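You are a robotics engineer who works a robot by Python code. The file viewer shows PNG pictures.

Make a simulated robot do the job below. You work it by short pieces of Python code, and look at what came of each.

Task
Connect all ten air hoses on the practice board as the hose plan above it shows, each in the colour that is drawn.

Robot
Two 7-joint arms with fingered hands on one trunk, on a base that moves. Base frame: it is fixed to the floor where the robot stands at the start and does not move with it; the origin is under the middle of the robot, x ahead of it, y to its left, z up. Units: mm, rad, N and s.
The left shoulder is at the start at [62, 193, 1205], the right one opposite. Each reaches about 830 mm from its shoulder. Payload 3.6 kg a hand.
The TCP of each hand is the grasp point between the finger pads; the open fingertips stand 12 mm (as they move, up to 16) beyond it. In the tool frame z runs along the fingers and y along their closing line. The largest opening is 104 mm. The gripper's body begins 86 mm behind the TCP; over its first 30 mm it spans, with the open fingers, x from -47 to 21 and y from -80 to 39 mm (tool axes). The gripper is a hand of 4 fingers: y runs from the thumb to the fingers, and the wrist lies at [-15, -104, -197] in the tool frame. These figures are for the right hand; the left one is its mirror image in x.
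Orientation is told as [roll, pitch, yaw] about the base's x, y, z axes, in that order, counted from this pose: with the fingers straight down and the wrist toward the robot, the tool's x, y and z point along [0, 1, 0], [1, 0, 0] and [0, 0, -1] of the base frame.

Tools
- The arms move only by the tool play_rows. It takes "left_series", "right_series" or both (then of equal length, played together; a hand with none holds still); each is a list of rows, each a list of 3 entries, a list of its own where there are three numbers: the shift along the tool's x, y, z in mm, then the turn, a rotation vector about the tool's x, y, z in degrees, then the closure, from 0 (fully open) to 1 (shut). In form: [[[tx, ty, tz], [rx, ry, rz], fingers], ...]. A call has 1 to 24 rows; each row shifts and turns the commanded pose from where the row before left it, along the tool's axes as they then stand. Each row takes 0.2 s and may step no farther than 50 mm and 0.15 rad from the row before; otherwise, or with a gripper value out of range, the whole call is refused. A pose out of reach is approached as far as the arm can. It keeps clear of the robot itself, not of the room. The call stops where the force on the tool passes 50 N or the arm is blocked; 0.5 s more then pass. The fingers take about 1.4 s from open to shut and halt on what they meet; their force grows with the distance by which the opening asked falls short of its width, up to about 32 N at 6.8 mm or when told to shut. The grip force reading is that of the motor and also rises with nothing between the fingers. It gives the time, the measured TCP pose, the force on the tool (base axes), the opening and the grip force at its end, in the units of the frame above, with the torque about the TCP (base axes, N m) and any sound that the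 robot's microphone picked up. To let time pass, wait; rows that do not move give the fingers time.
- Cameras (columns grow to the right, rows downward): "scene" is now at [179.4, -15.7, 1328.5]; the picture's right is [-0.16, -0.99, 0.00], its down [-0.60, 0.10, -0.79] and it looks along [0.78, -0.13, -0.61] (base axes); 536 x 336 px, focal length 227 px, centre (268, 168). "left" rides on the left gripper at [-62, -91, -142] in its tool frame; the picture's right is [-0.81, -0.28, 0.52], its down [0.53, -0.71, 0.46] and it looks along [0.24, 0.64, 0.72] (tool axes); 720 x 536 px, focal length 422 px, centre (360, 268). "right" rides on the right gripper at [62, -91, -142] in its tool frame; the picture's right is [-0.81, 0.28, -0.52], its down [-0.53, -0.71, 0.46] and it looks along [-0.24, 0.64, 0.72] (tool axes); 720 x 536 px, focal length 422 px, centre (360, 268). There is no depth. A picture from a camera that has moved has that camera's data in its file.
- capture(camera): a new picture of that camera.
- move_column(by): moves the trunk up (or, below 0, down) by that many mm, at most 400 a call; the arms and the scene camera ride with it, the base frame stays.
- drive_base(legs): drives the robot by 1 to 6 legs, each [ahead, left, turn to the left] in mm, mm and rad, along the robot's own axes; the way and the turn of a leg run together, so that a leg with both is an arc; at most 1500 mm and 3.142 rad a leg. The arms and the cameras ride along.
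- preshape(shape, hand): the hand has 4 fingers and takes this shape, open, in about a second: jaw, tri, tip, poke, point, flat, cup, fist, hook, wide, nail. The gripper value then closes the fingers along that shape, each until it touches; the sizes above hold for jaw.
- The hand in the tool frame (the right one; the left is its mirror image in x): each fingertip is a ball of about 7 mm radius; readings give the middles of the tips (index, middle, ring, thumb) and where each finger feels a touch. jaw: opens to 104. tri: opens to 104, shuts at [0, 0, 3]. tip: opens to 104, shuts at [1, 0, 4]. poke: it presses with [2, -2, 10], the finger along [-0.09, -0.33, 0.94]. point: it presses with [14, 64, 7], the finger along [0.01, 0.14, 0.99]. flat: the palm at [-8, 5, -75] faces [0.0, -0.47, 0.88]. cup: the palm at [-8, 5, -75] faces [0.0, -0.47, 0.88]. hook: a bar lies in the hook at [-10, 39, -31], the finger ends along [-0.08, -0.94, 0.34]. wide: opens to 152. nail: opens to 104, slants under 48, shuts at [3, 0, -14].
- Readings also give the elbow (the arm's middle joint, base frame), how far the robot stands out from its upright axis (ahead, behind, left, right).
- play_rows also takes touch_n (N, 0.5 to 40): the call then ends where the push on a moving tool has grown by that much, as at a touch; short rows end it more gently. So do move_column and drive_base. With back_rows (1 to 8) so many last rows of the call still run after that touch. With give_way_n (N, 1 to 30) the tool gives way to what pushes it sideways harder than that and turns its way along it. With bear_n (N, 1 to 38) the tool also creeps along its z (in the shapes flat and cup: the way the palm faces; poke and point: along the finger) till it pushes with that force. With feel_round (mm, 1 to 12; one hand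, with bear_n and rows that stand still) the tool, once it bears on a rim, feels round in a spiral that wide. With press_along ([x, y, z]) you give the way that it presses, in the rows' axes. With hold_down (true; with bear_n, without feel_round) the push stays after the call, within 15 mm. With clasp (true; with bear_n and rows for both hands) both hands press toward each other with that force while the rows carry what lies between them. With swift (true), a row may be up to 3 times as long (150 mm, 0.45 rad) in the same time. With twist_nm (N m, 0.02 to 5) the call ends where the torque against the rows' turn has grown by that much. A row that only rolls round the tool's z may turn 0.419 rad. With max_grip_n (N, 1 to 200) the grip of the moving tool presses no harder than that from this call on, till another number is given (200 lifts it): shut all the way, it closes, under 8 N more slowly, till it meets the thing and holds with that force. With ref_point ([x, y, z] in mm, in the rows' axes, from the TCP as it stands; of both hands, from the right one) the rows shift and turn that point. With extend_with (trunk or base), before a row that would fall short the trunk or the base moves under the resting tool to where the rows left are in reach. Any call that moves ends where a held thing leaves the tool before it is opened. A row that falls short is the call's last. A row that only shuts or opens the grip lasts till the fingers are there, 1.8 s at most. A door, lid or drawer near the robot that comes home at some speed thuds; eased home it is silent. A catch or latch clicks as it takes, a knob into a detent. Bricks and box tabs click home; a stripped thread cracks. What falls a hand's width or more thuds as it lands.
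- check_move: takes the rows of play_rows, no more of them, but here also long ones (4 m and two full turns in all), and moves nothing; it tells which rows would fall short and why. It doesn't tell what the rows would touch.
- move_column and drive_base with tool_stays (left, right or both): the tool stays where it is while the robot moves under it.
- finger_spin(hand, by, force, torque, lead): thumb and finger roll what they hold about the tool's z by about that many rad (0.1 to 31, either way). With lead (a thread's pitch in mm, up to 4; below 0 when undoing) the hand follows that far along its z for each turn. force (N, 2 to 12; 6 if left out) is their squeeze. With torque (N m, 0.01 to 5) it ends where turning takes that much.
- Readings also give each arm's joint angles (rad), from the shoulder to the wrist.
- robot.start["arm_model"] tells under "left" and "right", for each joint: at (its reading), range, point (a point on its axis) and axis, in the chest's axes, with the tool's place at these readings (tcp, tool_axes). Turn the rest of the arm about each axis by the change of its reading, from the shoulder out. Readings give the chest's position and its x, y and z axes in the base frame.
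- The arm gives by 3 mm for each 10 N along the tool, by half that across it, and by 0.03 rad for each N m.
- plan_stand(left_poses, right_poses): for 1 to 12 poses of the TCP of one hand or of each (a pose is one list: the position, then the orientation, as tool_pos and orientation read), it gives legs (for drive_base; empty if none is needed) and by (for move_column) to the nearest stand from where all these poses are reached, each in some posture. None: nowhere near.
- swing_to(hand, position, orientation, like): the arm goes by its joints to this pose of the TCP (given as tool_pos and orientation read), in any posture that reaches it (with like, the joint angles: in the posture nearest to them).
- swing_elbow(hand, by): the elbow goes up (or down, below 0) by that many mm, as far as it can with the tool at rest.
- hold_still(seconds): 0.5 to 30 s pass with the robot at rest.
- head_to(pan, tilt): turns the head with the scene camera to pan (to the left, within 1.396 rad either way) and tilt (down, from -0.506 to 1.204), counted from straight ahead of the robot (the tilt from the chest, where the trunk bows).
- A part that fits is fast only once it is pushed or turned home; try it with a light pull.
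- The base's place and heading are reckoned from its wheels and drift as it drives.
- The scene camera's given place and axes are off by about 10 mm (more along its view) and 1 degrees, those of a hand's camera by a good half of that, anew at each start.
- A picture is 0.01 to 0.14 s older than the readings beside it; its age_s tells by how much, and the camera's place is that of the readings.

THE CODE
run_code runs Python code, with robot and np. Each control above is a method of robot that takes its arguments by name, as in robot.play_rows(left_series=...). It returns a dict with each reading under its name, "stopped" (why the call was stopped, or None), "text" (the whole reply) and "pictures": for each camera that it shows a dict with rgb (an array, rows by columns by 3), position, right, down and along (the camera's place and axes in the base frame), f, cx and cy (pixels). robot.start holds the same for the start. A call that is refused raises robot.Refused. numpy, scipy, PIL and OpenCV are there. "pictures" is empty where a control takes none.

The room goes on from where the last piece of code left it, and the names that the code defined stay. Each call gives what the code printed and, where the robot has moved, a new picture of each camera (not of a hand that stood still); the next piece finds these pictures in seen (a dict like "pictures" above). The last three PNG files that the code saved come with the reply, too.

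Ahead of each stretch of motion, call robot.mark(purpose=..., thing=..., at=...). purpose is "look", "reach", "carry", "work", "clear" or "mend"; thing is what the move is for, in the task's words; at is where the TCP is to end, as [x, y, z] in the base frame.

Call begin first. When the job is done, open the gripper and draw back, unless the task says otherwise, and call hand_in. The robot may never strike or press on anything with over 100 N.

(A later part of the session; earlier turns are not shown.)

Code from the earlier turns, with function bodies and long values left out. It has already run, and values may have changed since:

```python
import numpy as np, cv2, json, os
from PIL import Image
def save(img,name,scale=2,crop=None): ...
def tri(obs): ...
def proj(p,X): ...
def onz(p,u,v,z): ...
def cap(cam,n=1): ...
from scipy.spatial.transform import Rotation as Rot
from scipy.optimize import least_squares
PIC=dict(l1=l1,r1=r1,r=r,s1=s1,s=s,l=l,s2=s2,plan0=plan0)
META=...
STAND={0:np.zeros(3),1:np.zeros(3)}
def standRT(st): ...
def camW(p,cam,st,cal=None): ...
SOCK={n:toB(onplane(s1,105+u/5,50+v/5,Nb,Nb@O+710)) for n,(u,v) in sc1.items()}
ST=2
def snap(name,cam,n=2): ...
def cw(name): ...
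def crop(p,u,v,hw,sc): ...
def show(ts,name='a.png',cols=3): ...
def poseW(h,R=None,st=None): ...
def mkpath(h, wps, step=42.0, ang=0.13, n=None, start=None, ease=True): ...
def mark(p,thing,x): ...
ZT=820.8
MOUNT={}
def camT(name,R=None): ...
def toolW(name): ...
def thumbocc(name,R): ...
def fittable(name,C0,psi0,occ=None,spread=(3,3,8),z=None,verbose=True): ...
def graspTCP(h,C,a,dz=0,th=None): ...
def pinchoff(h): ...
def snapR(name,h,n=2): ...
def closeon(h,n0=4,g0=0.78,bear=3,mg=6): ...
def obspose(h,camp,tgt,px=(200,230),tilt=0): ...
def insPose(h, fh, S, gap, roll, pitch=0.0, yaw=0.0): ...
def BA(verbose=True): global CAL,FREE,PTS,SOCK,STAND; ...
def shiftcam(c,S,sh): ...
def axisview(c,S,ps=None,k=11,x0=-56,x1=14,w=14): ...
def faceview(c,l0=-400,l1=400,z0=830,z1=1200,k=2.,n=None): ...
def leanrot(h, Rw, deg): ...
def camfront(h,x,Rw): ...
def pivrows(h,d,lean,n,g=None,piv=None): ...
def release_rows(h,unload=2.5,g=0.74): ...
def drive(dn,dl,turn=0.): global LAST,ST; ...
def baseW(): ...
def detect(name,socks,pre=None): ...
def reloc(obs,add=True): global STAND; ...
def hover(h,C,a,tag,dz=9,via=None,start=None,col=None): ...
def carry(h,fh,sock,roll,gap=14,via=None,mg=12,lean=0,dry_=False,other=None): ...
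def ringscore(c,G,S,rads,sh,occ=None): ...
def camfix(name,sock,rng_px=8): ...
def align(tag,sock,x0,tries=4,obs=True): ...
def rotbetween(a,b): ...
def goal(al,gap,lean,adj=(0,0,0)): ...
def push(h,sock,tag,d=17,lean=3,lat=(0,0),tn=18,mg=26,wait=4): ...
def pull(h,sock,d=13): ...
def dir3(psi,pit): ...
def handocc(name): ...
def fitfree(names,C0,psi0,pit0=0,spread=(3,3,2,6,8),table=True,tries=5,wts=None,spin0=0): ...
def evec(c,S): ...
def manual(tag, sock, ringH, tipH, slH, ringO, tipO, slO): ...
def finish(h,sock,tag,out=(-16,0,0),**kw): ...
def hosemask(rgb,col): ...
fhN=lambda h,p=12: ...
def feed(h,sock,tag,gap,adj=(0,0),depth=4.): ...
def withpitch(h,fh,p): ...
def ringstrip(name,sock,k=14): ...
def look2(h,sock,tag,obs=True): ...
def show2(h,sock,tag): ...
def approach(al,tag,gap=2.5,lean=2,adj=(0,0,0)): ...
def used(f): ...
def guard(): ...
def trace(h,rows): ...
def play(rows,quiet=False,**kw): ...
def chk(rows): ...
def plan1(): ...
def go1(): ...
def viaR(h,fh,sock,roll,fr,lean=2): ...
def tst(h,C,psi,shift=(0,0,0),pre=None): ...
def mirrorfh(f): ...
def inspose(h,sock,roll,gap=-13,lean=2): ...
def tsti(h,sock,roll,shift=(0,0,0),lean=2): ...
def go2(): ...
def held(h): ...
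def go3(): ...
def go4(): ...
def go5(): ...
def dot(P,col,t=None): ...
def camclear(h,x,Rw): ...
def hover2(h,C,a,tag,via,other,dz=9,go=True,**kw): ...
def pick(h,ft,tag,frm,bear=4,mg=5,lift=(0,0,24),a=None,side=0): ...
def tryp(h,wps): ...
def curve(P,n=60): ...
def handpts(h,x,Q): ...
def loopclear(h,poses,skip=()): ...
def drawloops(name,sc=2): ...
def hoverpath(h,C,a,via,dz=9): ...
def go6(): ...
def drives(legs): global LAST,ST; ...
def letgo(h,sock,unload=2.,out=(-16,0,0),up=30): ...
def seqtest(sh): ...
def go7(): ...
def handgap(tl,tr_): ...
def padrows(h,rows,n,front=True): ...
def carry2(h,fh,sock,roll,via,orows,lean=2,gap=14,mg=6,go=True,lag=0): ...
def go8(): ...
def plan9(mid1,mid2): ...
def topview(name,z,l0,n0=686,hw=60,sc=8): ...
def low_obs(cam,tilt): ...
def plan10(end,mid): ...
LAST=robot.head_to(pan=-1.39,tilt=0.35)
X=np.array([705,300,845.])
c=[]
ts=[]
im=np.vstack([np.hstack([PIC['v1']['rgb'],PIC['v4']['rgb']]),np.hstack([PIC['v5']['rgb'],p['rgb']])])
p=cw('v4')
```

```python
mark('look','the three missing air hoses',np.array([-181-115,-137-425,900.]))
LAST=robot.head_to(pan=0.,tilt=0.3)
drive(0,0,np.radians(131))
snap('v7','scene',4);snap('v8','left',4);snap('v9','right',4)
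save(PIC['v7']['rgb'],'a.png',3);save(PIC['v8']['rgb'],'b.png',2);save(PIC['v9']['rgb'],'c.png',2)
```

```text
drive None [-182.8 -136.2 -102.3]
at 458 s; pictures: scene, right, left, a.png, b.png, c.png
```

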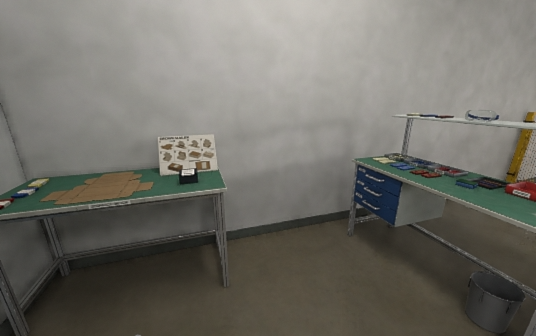

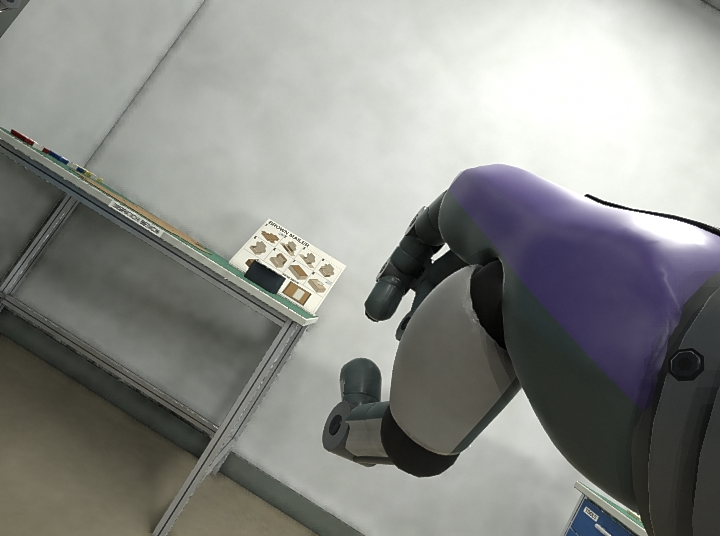

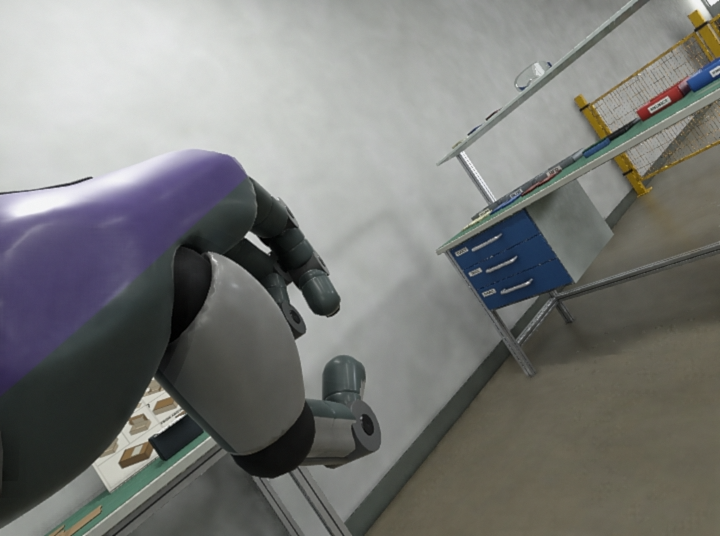

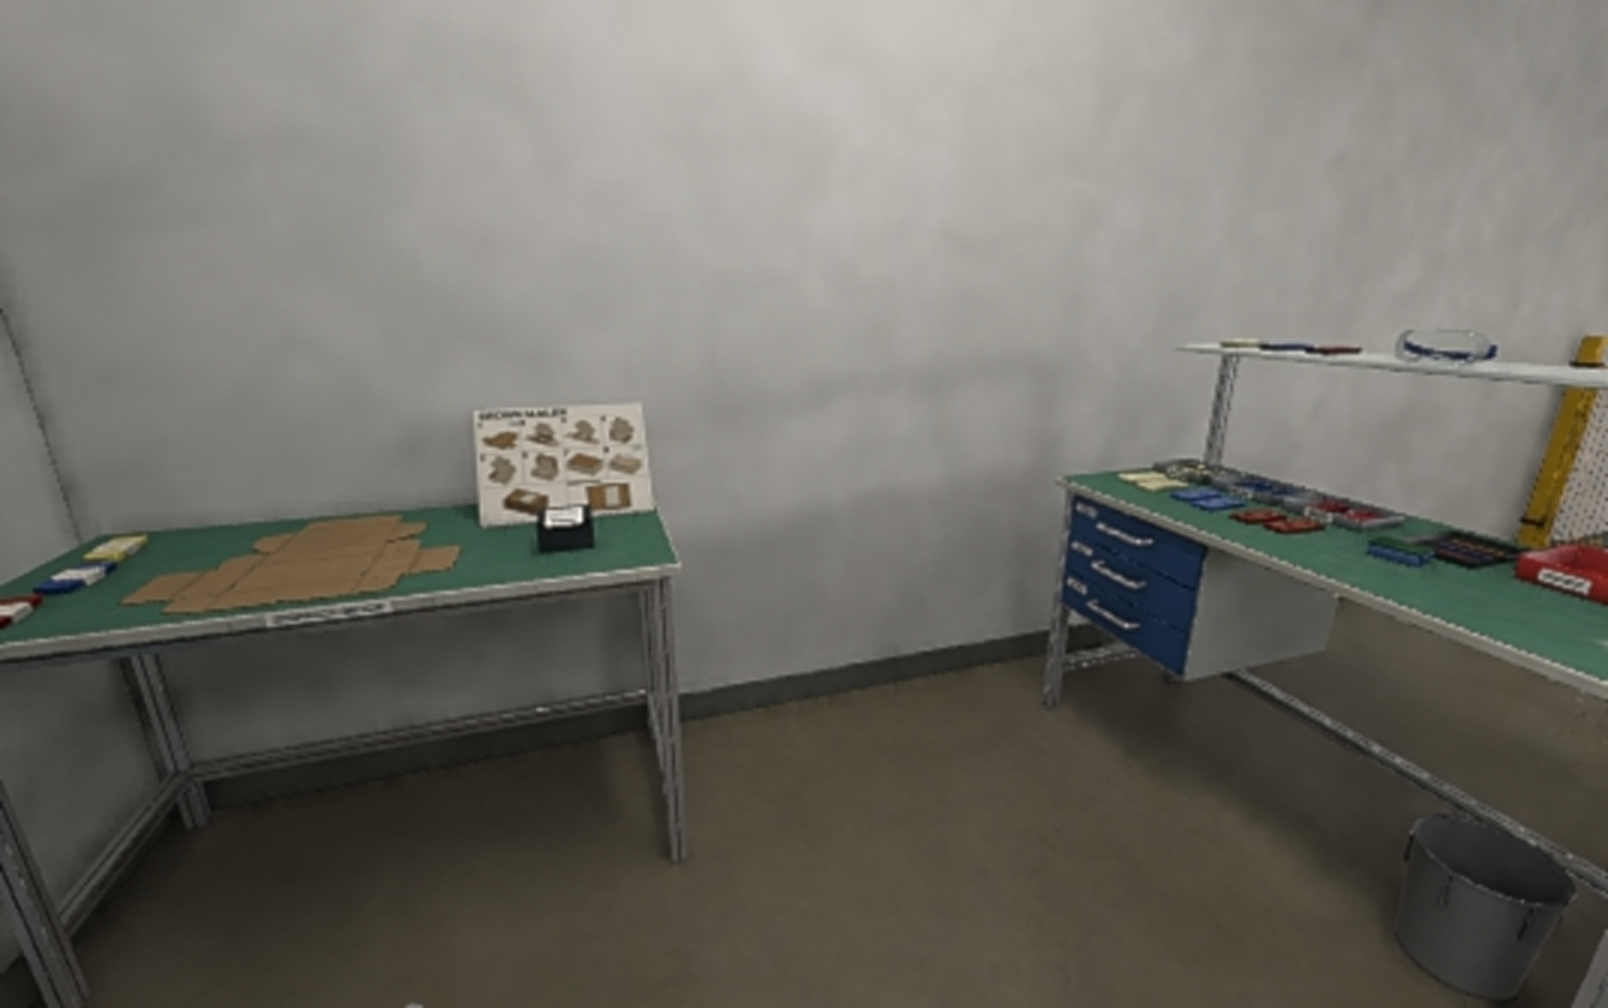

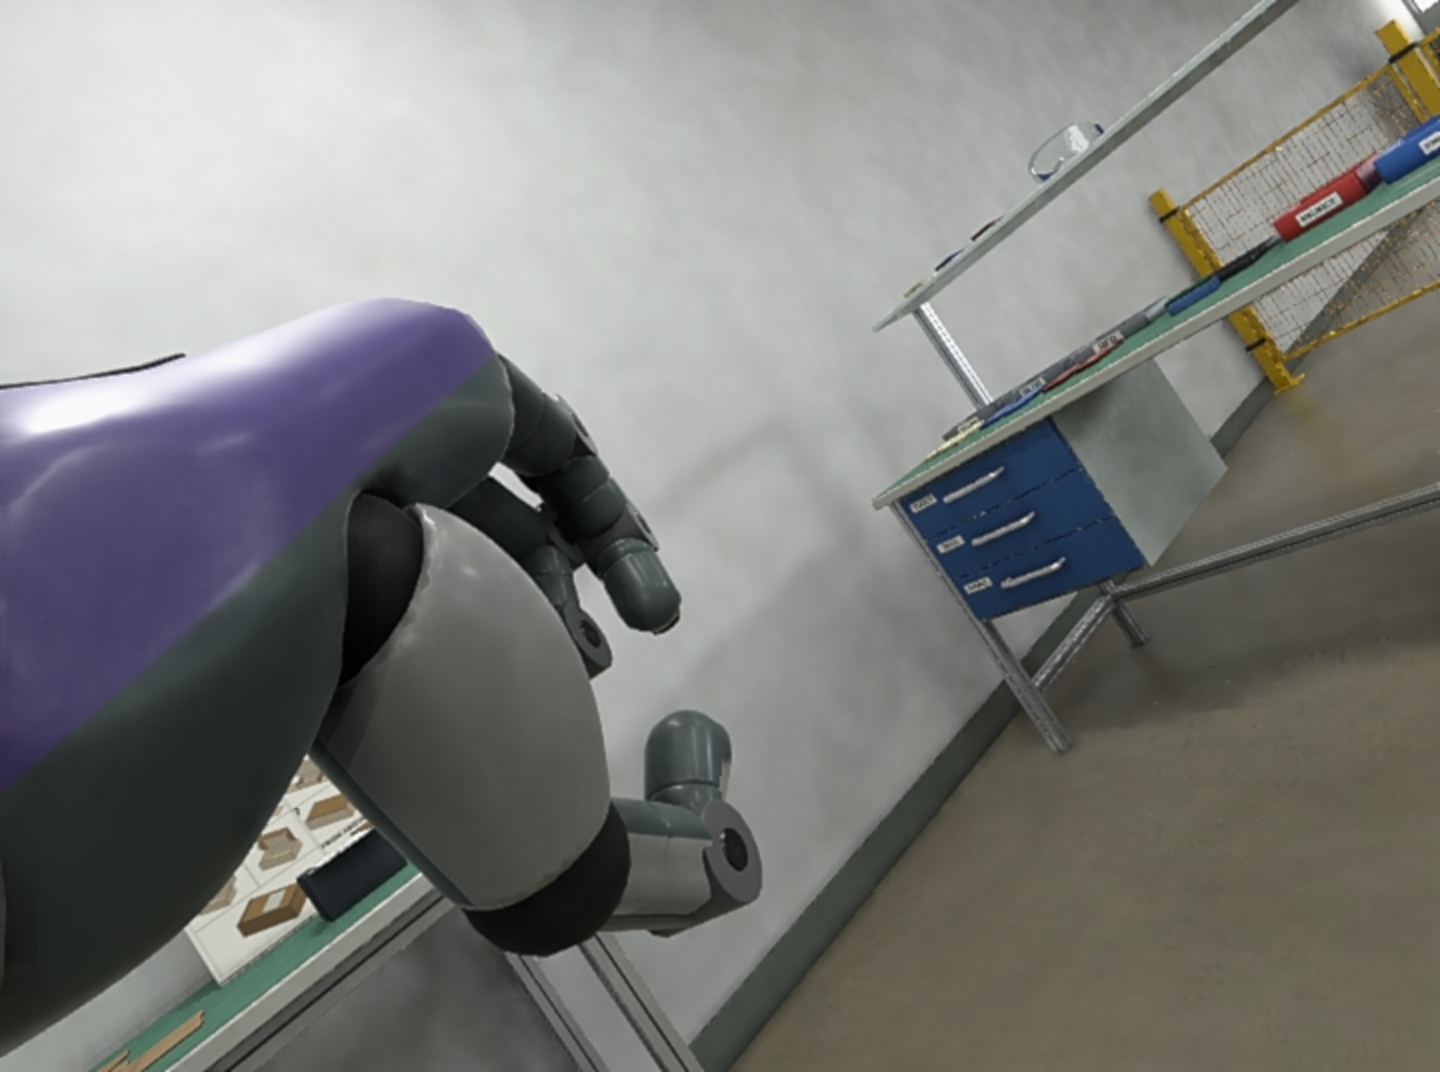

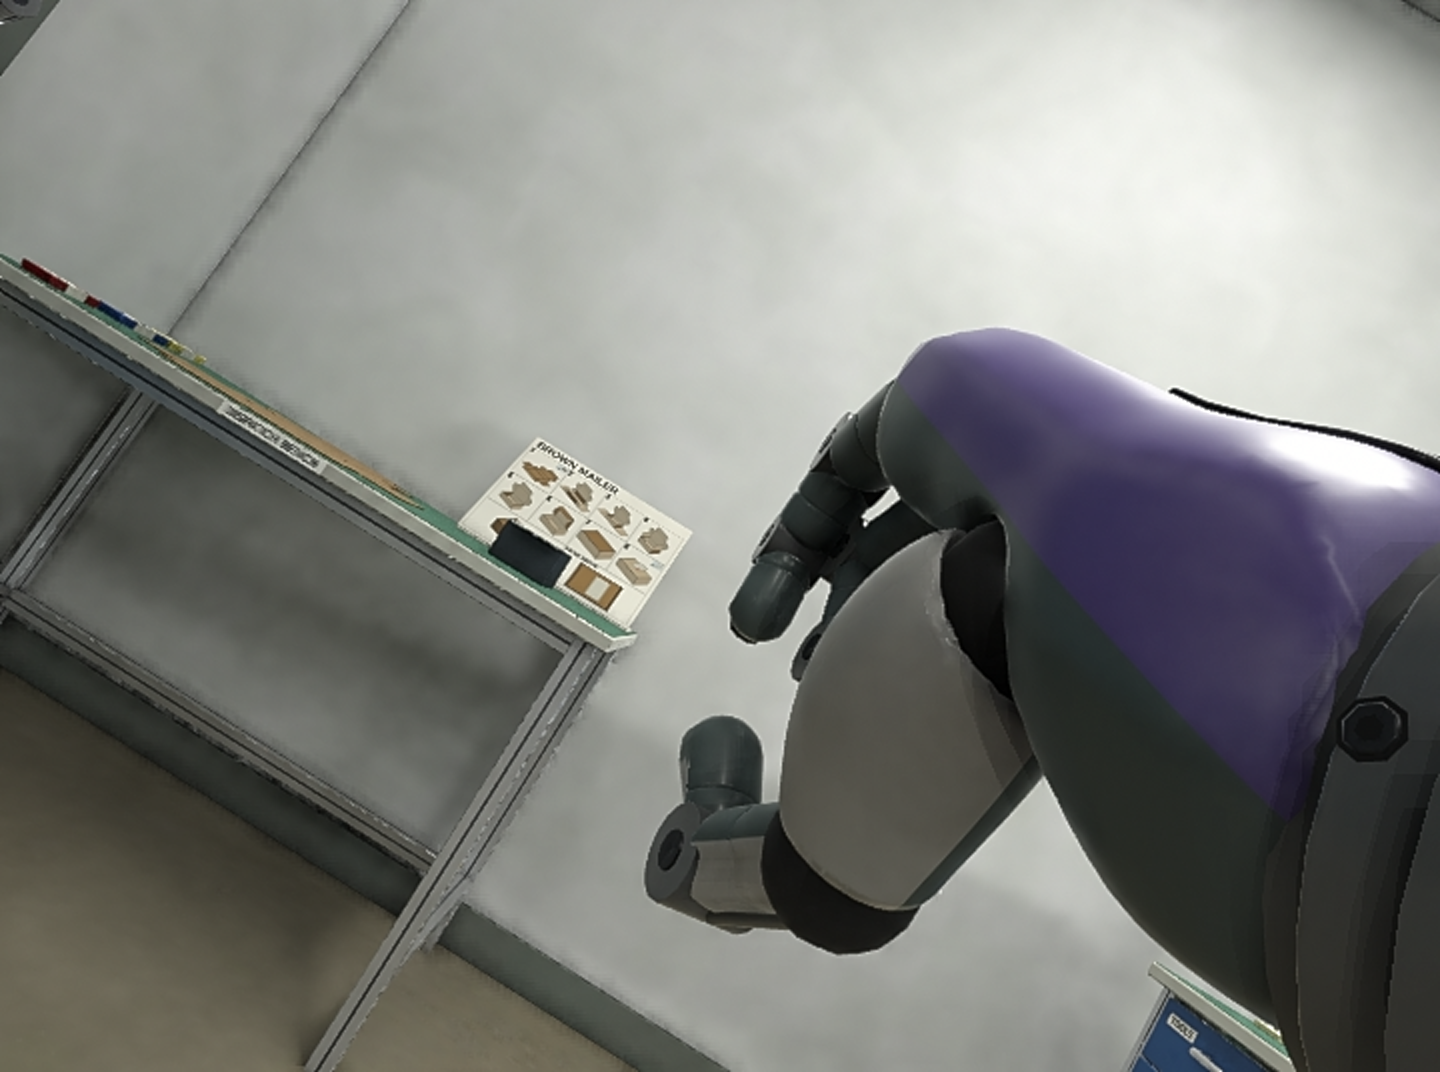

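```python
def arcleg(n,l,hd,turn=None):
    b=baseW();th=np.radians(((hd-b[2]+180)%360-180) if turn is None else turn)
    d=np.array([n-b[0],l-b[1]]);a=-np.radians(b[2])-th/2
    v=np.array([[np.cos(a),-np.sin(a)],[np.sin(a),np.cos(a)]])@d/(np.sinc(th/2/np.pi))
    return [float(v[0]),float(v[1]),float(th)]
g=arcleg(-450,-1000,42);print(np.round(g,2))
mark('look','the three missing air hoses',np.array([-450+330,-1000+300,900.]))
drives([g])
LAST=robot.head_to(pan=0.,tilt=0.5)
snap('v10','scene',4);snap('v11','left',4);snap('v12','right',4)
save(PIC['v10']['rgb'],'a.png',3);save(PIC['v11']['rgb'],'b.png',2);save(PIC['v12']['rgb'],'c.png',2)
```

```text
[  268.3  -1165.7      2.52]
drive None [ -456.6 -1002.3    45.7]
at 469 s; pictures: scene, right, left, a.png, b.png, c.png
```

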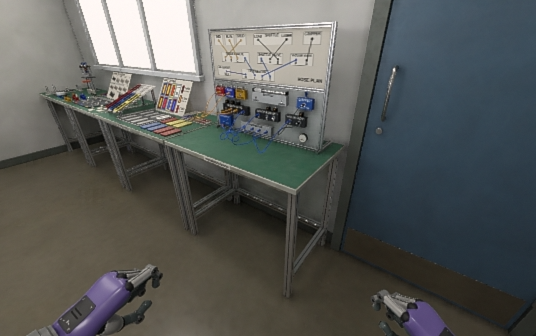

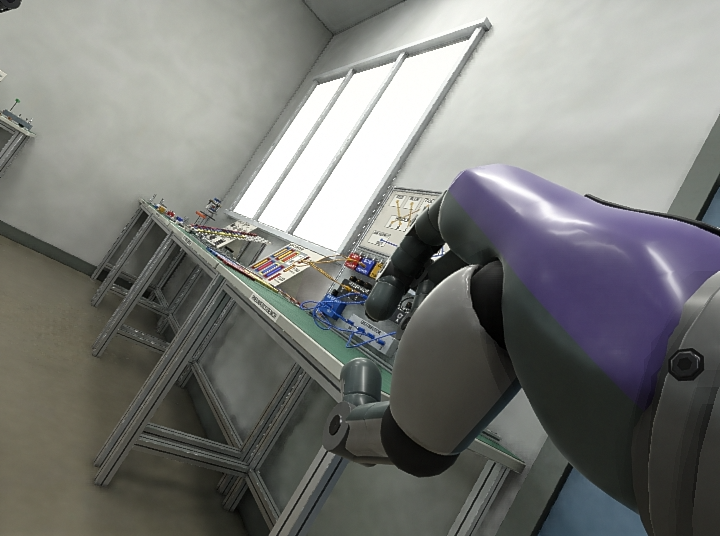

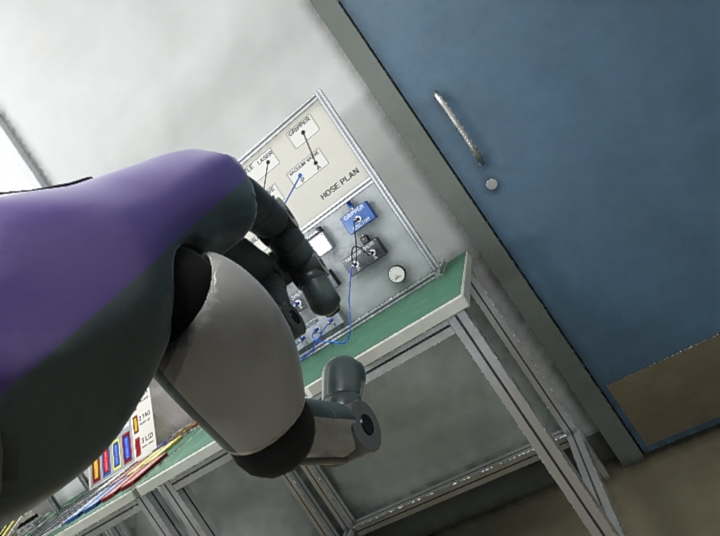

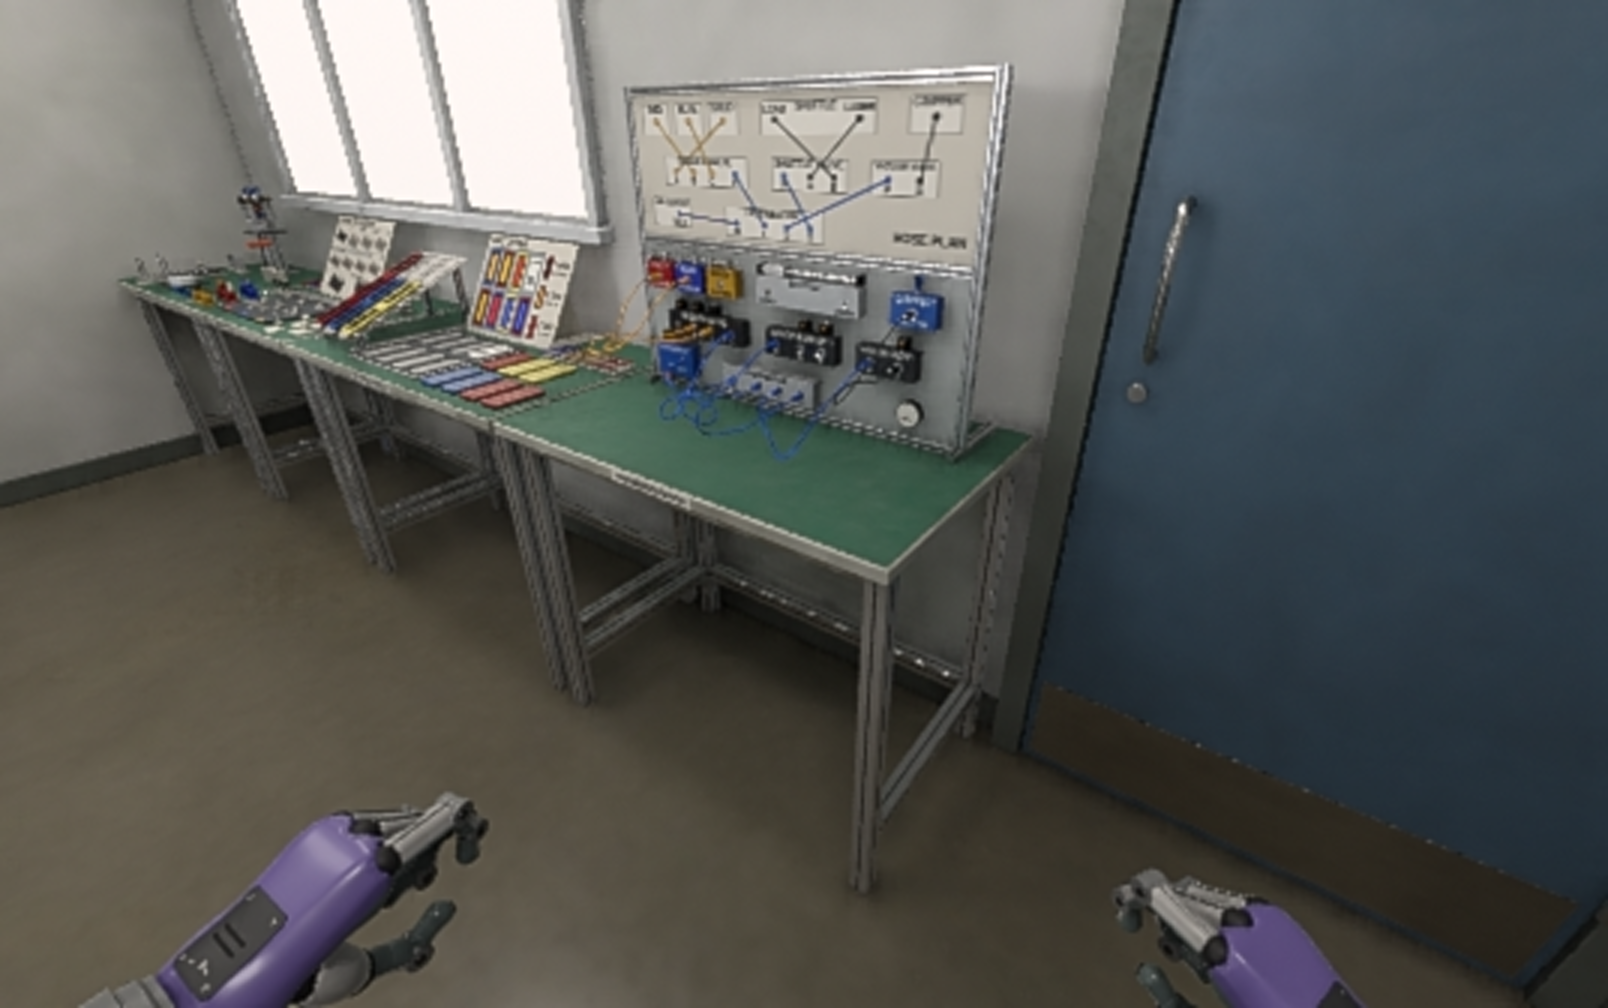

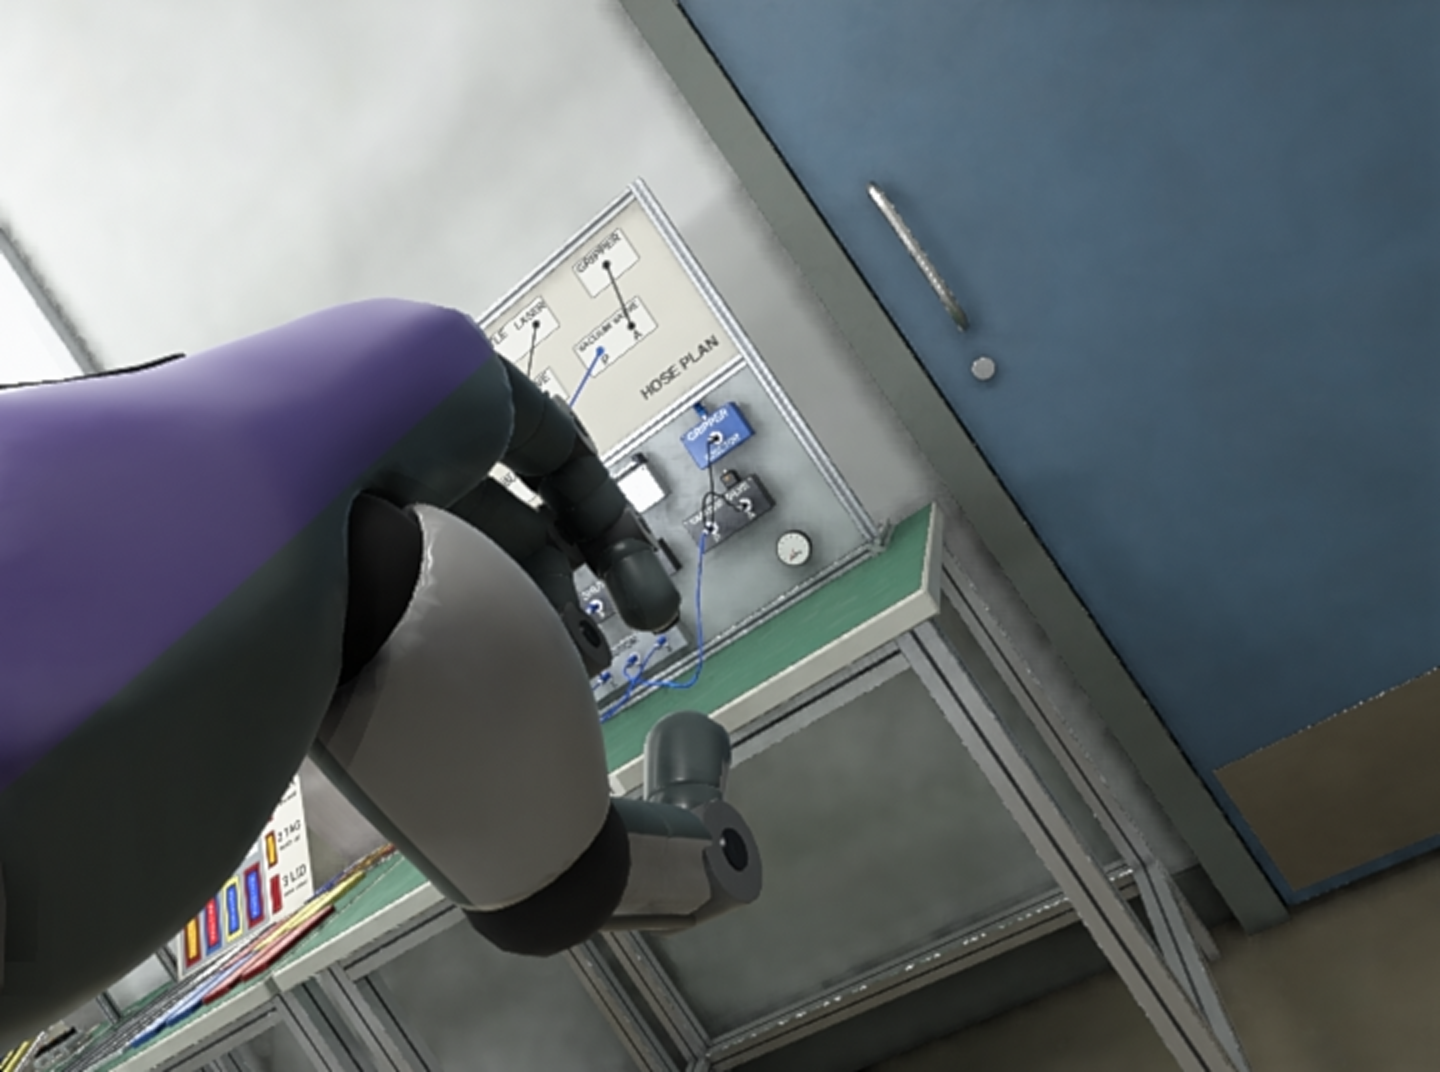

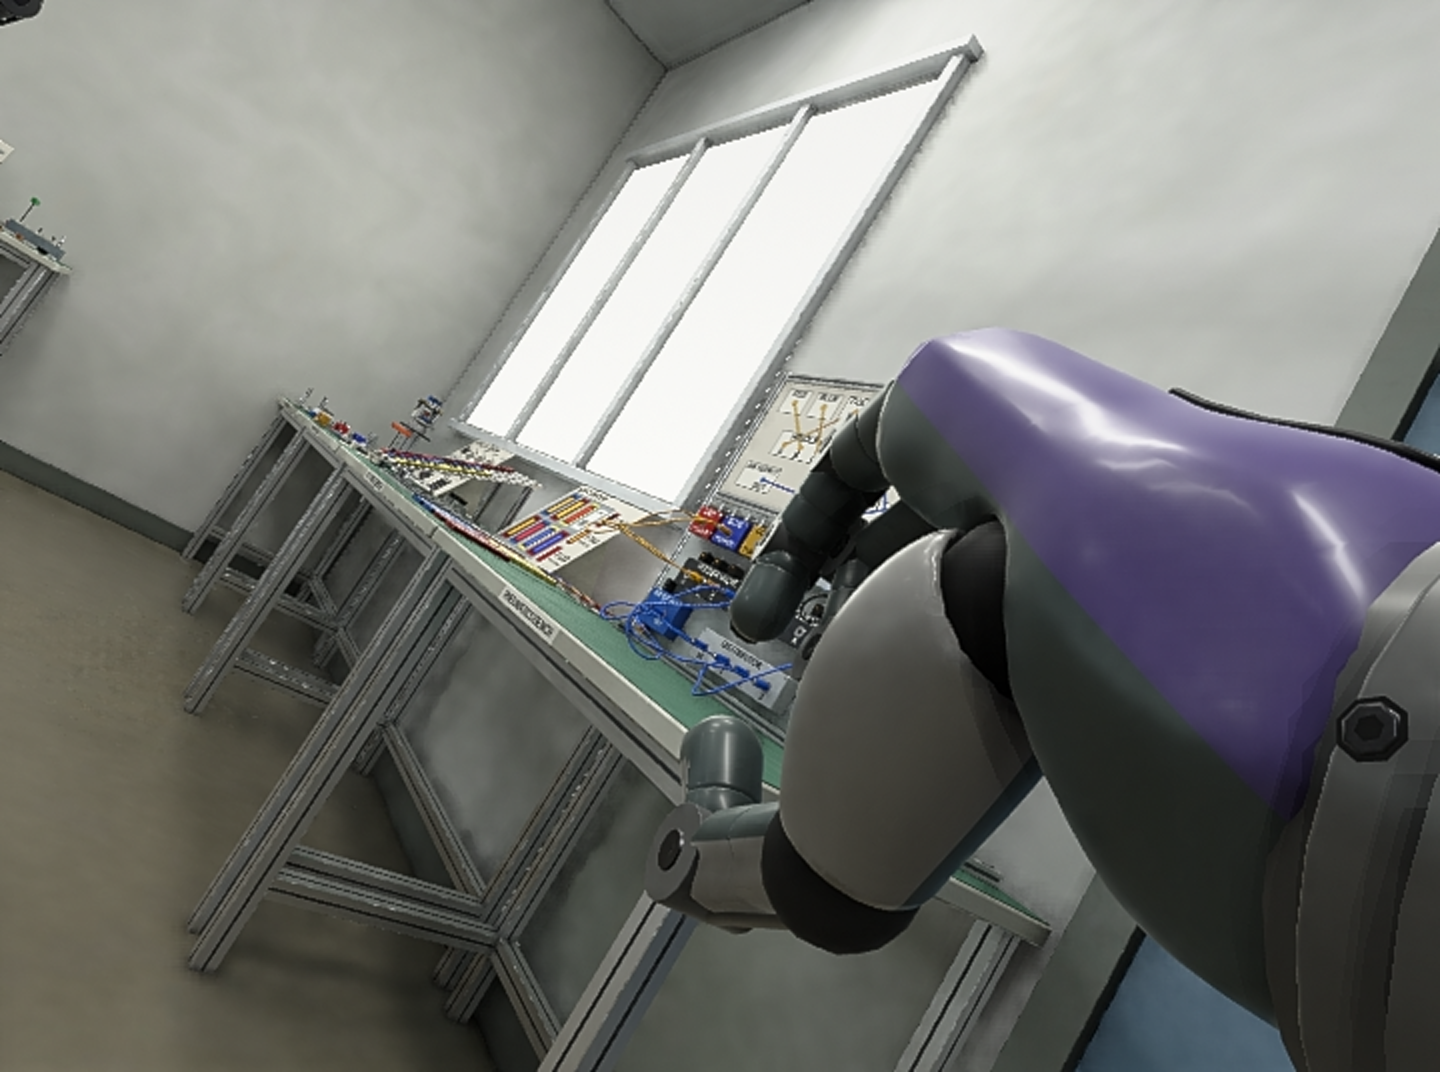

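```python
p=cw('v10');im=cv2.resize(p['rgb'],None,fx=3,fy=3,interpolation=cv2.INTER_CUBIC)
for k,X in SOCK.items():
    u,v=proj(p,X);cv2.circle(im,(int(u*3+1),int(v*3+1)),4,(255,0,255),1)
Image.fromarray(cv2.resize(im[30:630,560:1260],None,fx=2,fy=2,interpolation=cv2.INTER_CUBIC)).save('a.png')
p=cw('v11');im=cv2.resize(p['rgb'],None,fx=2,fy=2,interpolation=cv2.INTER_CUBIC)
for k,X in SOCK.items():
    u,v=proj(p,X);cv2.circle(im,(int(u*2+.5),int(v*2+.5)),4,(255,0,255),1)
Image.fromarray(cv2.resize(im[130:730,440:1140],None,fx=2,fy=2,interpolation=cv2.INTER_CUBIC)).save('b.png')
```

```text
at 469 s; pictures: a.png, b.png
```

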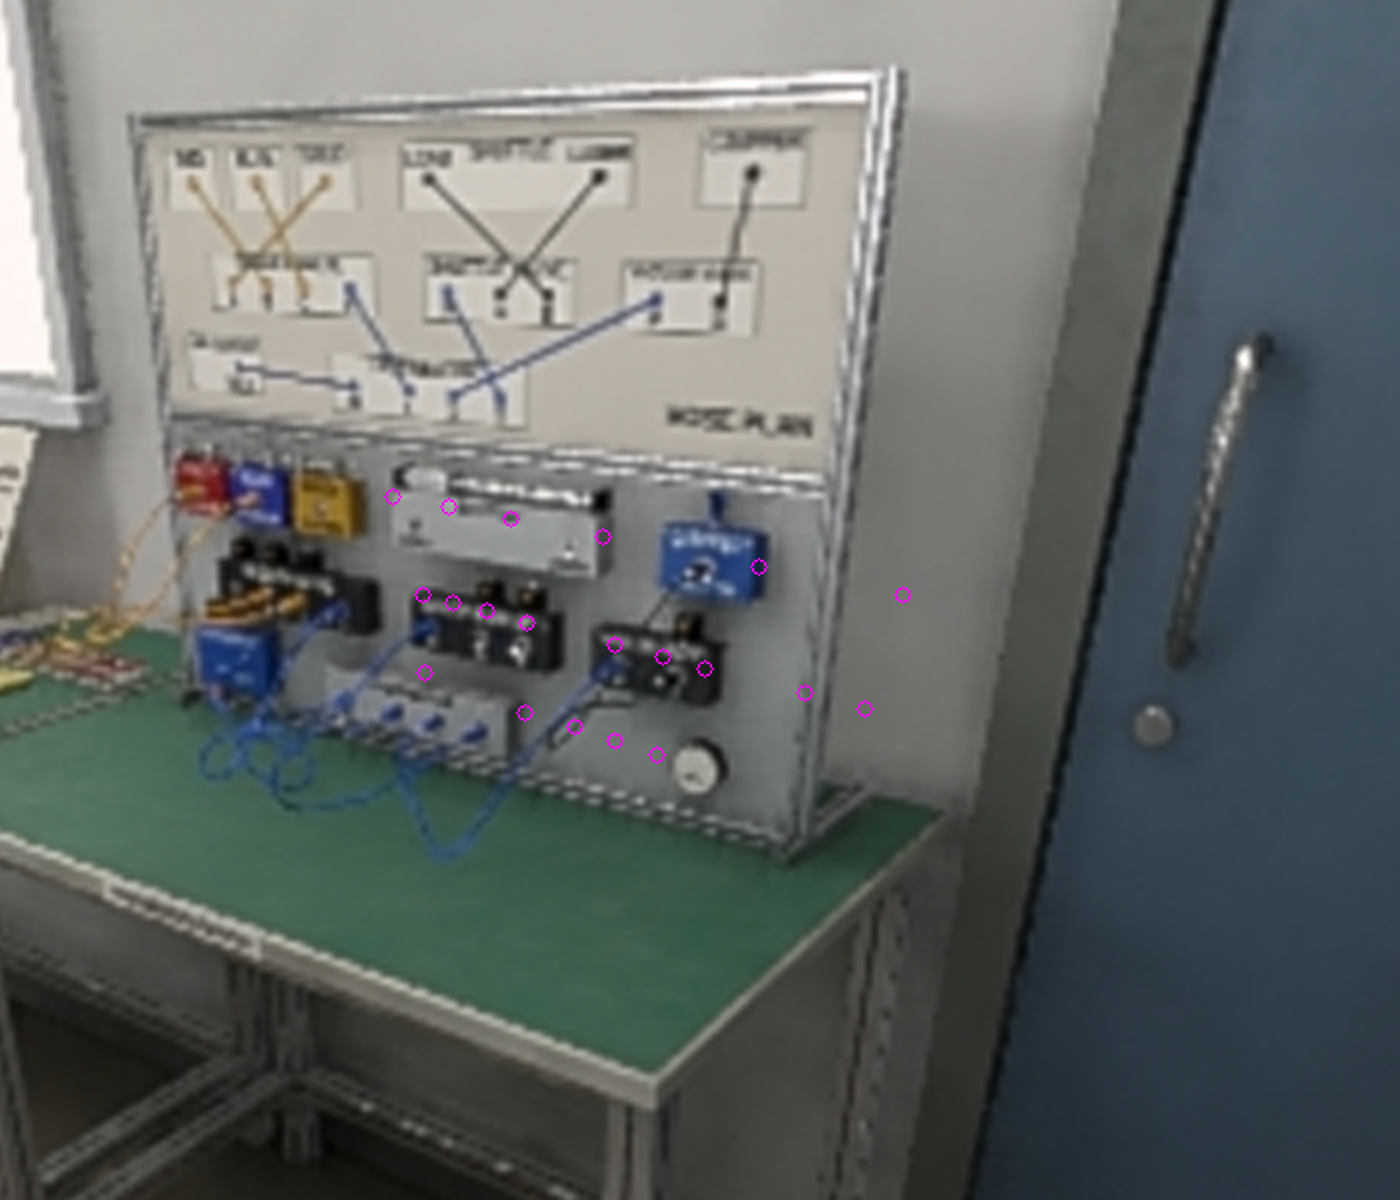

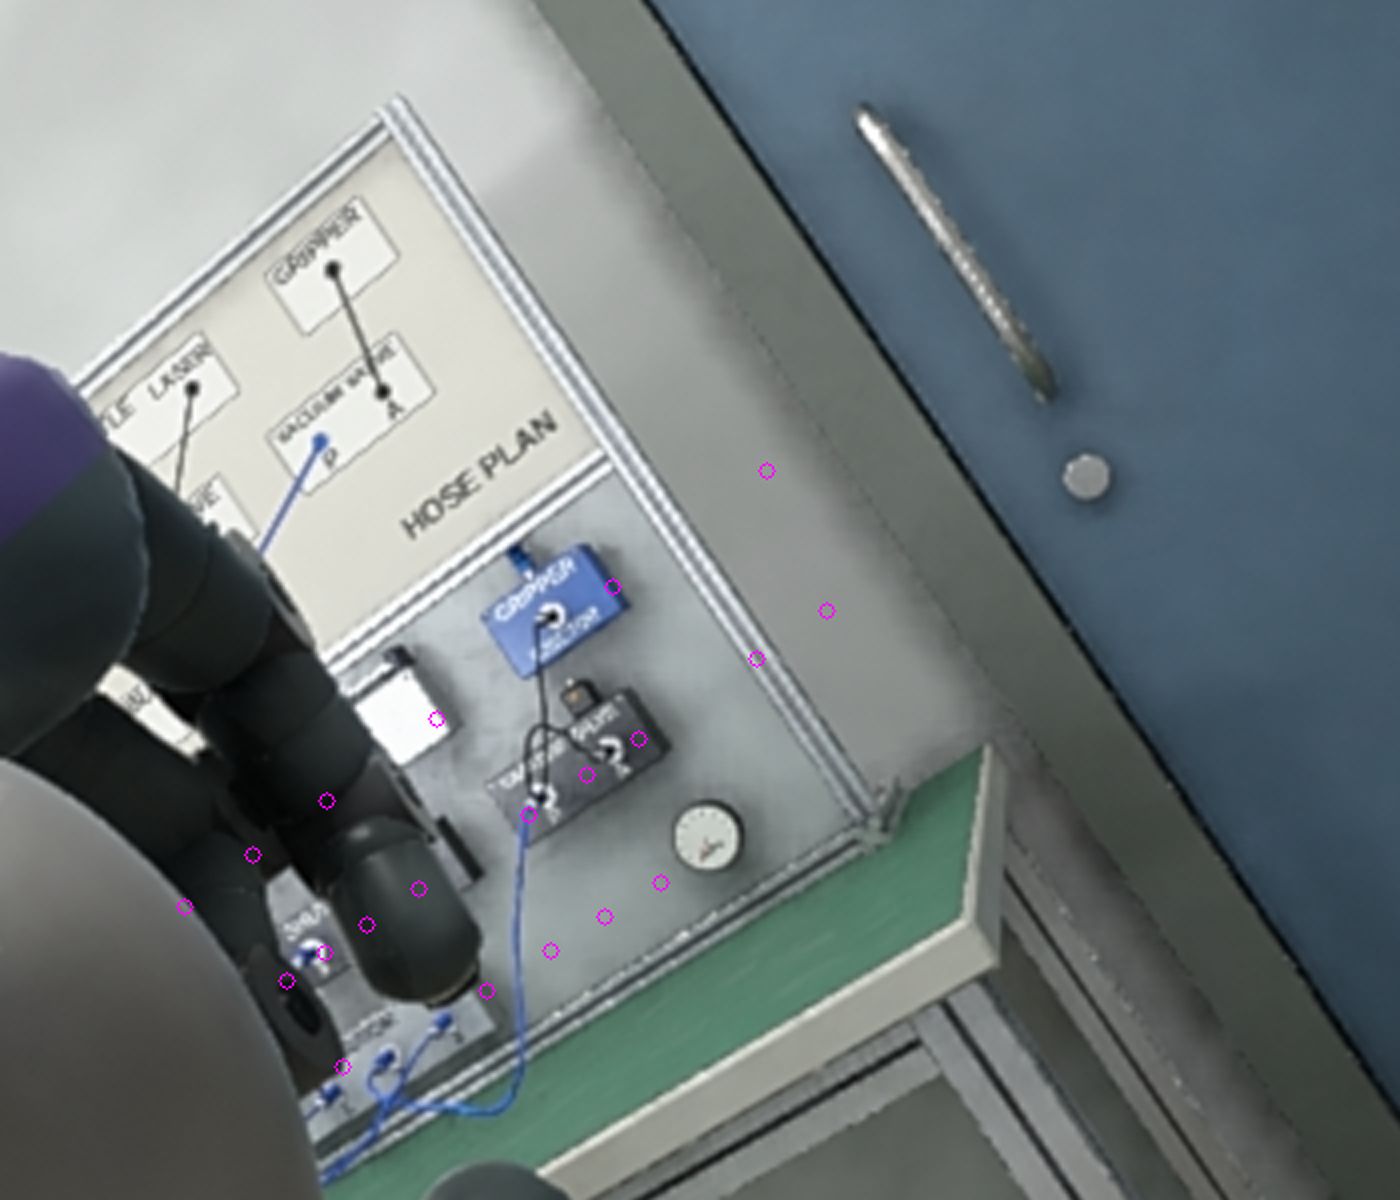

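```python
def reloc2(pts):
    def res(x):
        r=[]
        for k,X,u,v in pts:
            X=SOCK[X] if isinstance(X,str) else np.array(X,float)
            c=camW(PIC[k],META[k][0],x*[1,1,1e-3]);r+=list(proj(c,X)-[u,v])
        return np.array(r)
    so=least_squares(res,STAND[ST]*[1,1,1e3],loss='soft_l1');STAND[ST]=so.x*[1,1,1e-3]
    print('stand',so.x.round(1),'base',baseW(),'resid px',np.linalg.norm(so.fun.reshape(-1,2),axis=1).round(1))
S6=lambda x,y:((x+.5)/6+560/3-.5,(y+.5)/6+10-.5)
L4=lambda x,y:((x+.5)/4+220-.5,(y+.5)/4+65-.5)
pts=[('v10',n)+S6(*q) for n,q in dict(GOLD=(319,511),LOAD=(415,528),LASER=(569,555),GRIP=(705,572),sA=(482,641),sB=(520,652),vA=(667,679)).items()]
pts+=[('v11',n)+L4(*q) for n,q in dict(GRIP=(552,616),vP=(541,797),vA=(612,751),sP=(311,956),d3=(447,1019),d2=(388,1060)).items()]
pts+=[('v10',(317,-496,ZT))+S6(652,1078),('v11',(317,-496,ZT))+L4(963,921)]
reloc2(pts)
s=cw('v10');l=cw('v11')
for nm,a,b in [('bench back corner',(945,812),(988,745)),('post top',(893,68),(392,97)),('handle top',(1246,348),(866,120)),('lock',(1153,726),(1086,477)),('foot front',(788,855),(875,838)),('foot back',(868,790),(897,785))]:
    print(nm,tri([(s,)+S6(*a),(l,)+L4(*b)]))
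print(onz(s,*S6(945,812),ZT),onz(s,*S6(868,790),ZT+20),onz(s,*S6(788,855),ZT),onz(s,1020/3,752/3,0),onz(s,990/3,745/3,0),onz(s,1520/3,985/3,0))
for h in ['left','right']: print(h,poseW(h)[0].round(0))
```

```text
stand [  71.  -182.8 -186.5] base [-544.9 -969.2   35.6] resid px [0.9 0.9 1.2 0.9 0.9 0.6 1.  1.7 1.8 1.2 1.6 1.6 1.5 0.3 0.5]
bench back corner (array([ 905.88, -501.45,  823.84]), [0.7, 0.7])
post top (array([ 709.86, -429.86, 1444.51]), [3.3, 3.3])
handle top (array([ 847.61, -682.04, 1262.17]), [0.1, 0.1])
lock (array([ 880.54, -673.55,  955.99]), [2.3, 2.3])
foot front (array([ 705.93, -420.37,  829.99]), [2.1, 2.1])
foot back (array([ 884.08, -427.43,  837.58]), [0.7, 0.7])
[ 912.47 -500.23  820.8 ] [ 875.14 -431.07  840.8 ] [ 723.18 -415.25  820.8 ] [ 897.5  -608.04    0.  ] [ 875.51 -538.51    0.  ] [  901.41 -1530.42     0.  ]
left [-296. -537.  938.]
right [ -61. -886.  887.]
at 469 s; pictures: none, as the robot has not moved
```

```python
def rz(a): a=np.radians(a);return np.array([[np.cos(a),-np.sin(a),0],[np.sin(a),np.cos(a),0],[0,0,1]])
def atbase(X,b1,b0=None):
    b0=baseW() if b0 is None else b0
    return rz(b1[2]-b0[2])@(np.array(X,float)-[b0[0],b0[1],0])+[b1[0],b1[1],0]
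def handcam(h,x,Q):
    Rm,tm=MOUNT[h];Rc=Q@Rm
    return dict(position=x+Q@tm,right=Rc[:,0],down=Rc[:,1],along=Rc[:,2],f=422,cx=360,cy=268)
x,Q=poseW('right');b1=np.array([290,-1150,40.])
Rm_,t_=standRT(STAND[ST])
for h in ['left','right']:
    print(h,'elbow there',atbase(Rm_@np.array(LAST[h+'_elbow'])+t_,b1).round(0),'tcp',atbase(poseW(h)[0],b1).round(0))
x1=atbase(x+[0,0,250],b1);Q1=rz(b1[2]-baseW()[2])@Q;c=handcam('right',x1,Q1);print(c['position'].round(0),c['along'].round(2))
for X in [(760,-400,821),(900,-400,821),(800,0,821),(800,350,821),(900,350,821),(800,0,1200)]: print(X,proj(c,X).round(0))
rows={'right':mkpath('right',[(x+[0,0,250],Q)])};print(chk(rows))
```

```text
left elbow there [  54. -693. 1161.] tcp [ 505. -700.  938.]
right elbow there [  716. -1425.  1141.] tcp [  766. -1030.   887.]
[  658. -1174.  1144.] [0.51 0.86 0.11]
(760, -400, 821) [ 67. 377.]
(900, -400, 821) [150. 407.]
(800, 0, 821) [102. 317.]
(800, 350, 821) [107. 285.]
(900, 350, 821) [137. 299.]
(800, 0, 1200) [190. 190.]
check: every row is in reach
right fingertips at the last pose, as now bent (base frame): [[-231.0, -413.0, 1160.0], [-257.0, -447.0, 1161.0], [-254.0, -465.0, 1163.0], [-250.0, -428.0, 1131.0]]
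  right ends at [ -61. -886. 1137.] max n tcp -61 cam -172 min z 907
every row is in reach
right fingertips at the last pose, as now bent (base frame): [[-231.0, -413.0, 1160.0], [-257.0, -447.0, 1161.0], [-254.0, -465.0, 1163.0], [-250.0, -428.0, 1131.0]]
at 469 s; pictures: scene
```

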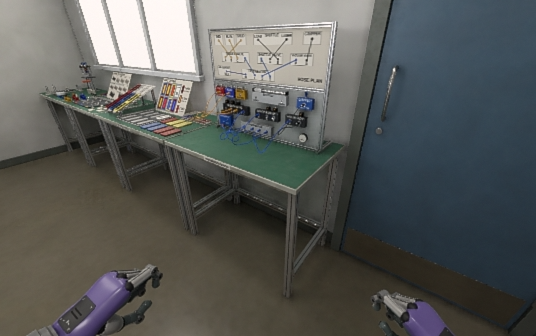

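```python
x,Q=poseW('right')
hd=baseW()[2];lf=rz(hd+25)@np.array([0,1.,0])
Q2=rz(22)@Rot.from_rotvec(lf*np.radians(12)).as_matrix()@Q
x2=x+[0,0,230]+rz(hd)@np.array([40,-20,0.])
x1=atbase(x2,b1);Q1=rz(b1[2]-hd)@Q2;c=handcam('right',x1,Q1);print('tcp',x1.round(0),'cam',c['position'].round(0),c['along'].round(2),'wrist',(x1+Q1@[-15,-104,-197]).round(0))
for X in [(760,-400,821),(900,-400,821),(800,0,821),(800,350,821),(900,350,821),(800,0,1200)]: print(X,proj(c,X).round(0))
rows={'right':mkpath('right',[(x2,Q2)])};t=chk(rows)
if 'every row' in t:
    mark('look','the three missing air hoses',x1)
    play(rows)
    Rm_,t_=standRT(STAND[ST]);print('elbow there',atbase(Rm_@np.array(LAST['right_elbow'])+t_,b1).round(0),LAST['stands out'])
```

```text
tcp [  809. -1020.  1117.] cam [  764. -1188.  1160.] [ 0.15  0.98 -0.1 ] wrist [  846. -1227.  1190.]
(760, -400, 821) [232. 347.]
(900, -400, 821) [295. 383.]
(800, 0, 821) [276. 305.]
(800, 350, 821) [288. 281.]
(900, 350, 821) [311. 295.]
(800, 0, 1200) [348. 193.]
check: right hand would fall short: row 3, 4, 5, 6, 7 (row 3: joint 3, 7 at its end (1 is at the shoulder); short by 30.0 mm and 0.07 rad; another posture of the arm reaches the last pose; with extend_with the robot looks for a place from which the rows are in reach)
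right fingertips at the last pose, as now bent (base frame): [[-188.0, -429.0, 1140.0], [-199.0, -469.0, 1149.0], [-189.0, -484.0, 1152.0], [-203.0, -454.0, 1116.0]]
  right ends at [ -17. -879. 1117.] max n tcp -17 cam -62 min z 906
at 469 s; pictures: scene
```

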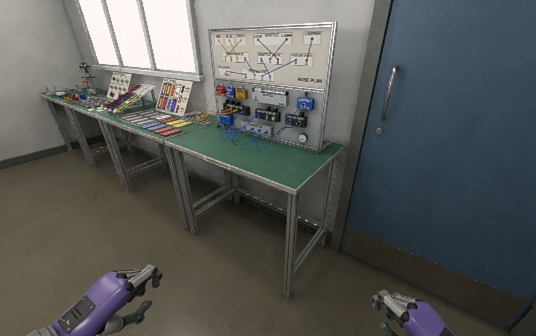

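```python
x,Q=poseW('right')
Q2=rz(8)@Q
x2=x+[0,0,250]+rz(hd)@np.array([20,-10,0.])
b1=np.array([300,-1150,40.])
x1=atbase(x2,b1);Q1=rz(b1[2]-hd)@Q2;c=handcam('right',x1,Q1);print('tcp',x1.round(0),'cam',c['position'].round(0),c['along'].round(2),'wrist',(x1+Q1@[-15,-104,-197]).round(0))
for X in [(760,-400,821),(900,-400,821),(800,0,821),(800,350,821),(900,350,821),(800,0,1200)]: print(X,proj(c,X).round(0))
rows={'right':mkpath('right',[(x2,Q2)])};t=chk(rows)
if 'every row' in t:
    mark('look','the three missing air hoses',x2)
    play(rows)
    Rm_,t_=standRT(STAND[ST]);print('elbow there',atbase(Rm_@np.array(LAST['right_elbow'])+t_,b1).round(0),LAST['stands out'])
```

```text
tcp [  797. -1025.  1137.] cam [  711. -1182.  1144.] [0.38 0.92 0.11] wrist [  780. -1246.  1165.]
(760, -400, 821) [101. 391.]
(900, -400, 821) [179. 424.]
(800, 0, 821) [145. 338.]
(800, 350, 821) [155. 309.]
(900, 350, 821) [182. 323.]
(800, 0, 1200) [228. 215.]
check: right hand would fall short: row 5, 6, 7 (row 5: joint 7 at its end (1 is at the shoulder); short by 31.0 mm and 0.017 rad; another posture of the arm reaches the last pose; with extend_with the robot looks for a place from which the rows are in reach)
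right fingertips at the last pose, as now bent (base frame): [[-211.0, -423.0, 1161.0], [-232.0, -460.0, 1161.0], [-227.0, -477.0, 1163.0], [-227.0, -440.0, 1131.0]]
  right ends at [ -39. -883. 1137.] max n tcp -39 cam -128 min z 907
at 469 s; pictures: scene
```

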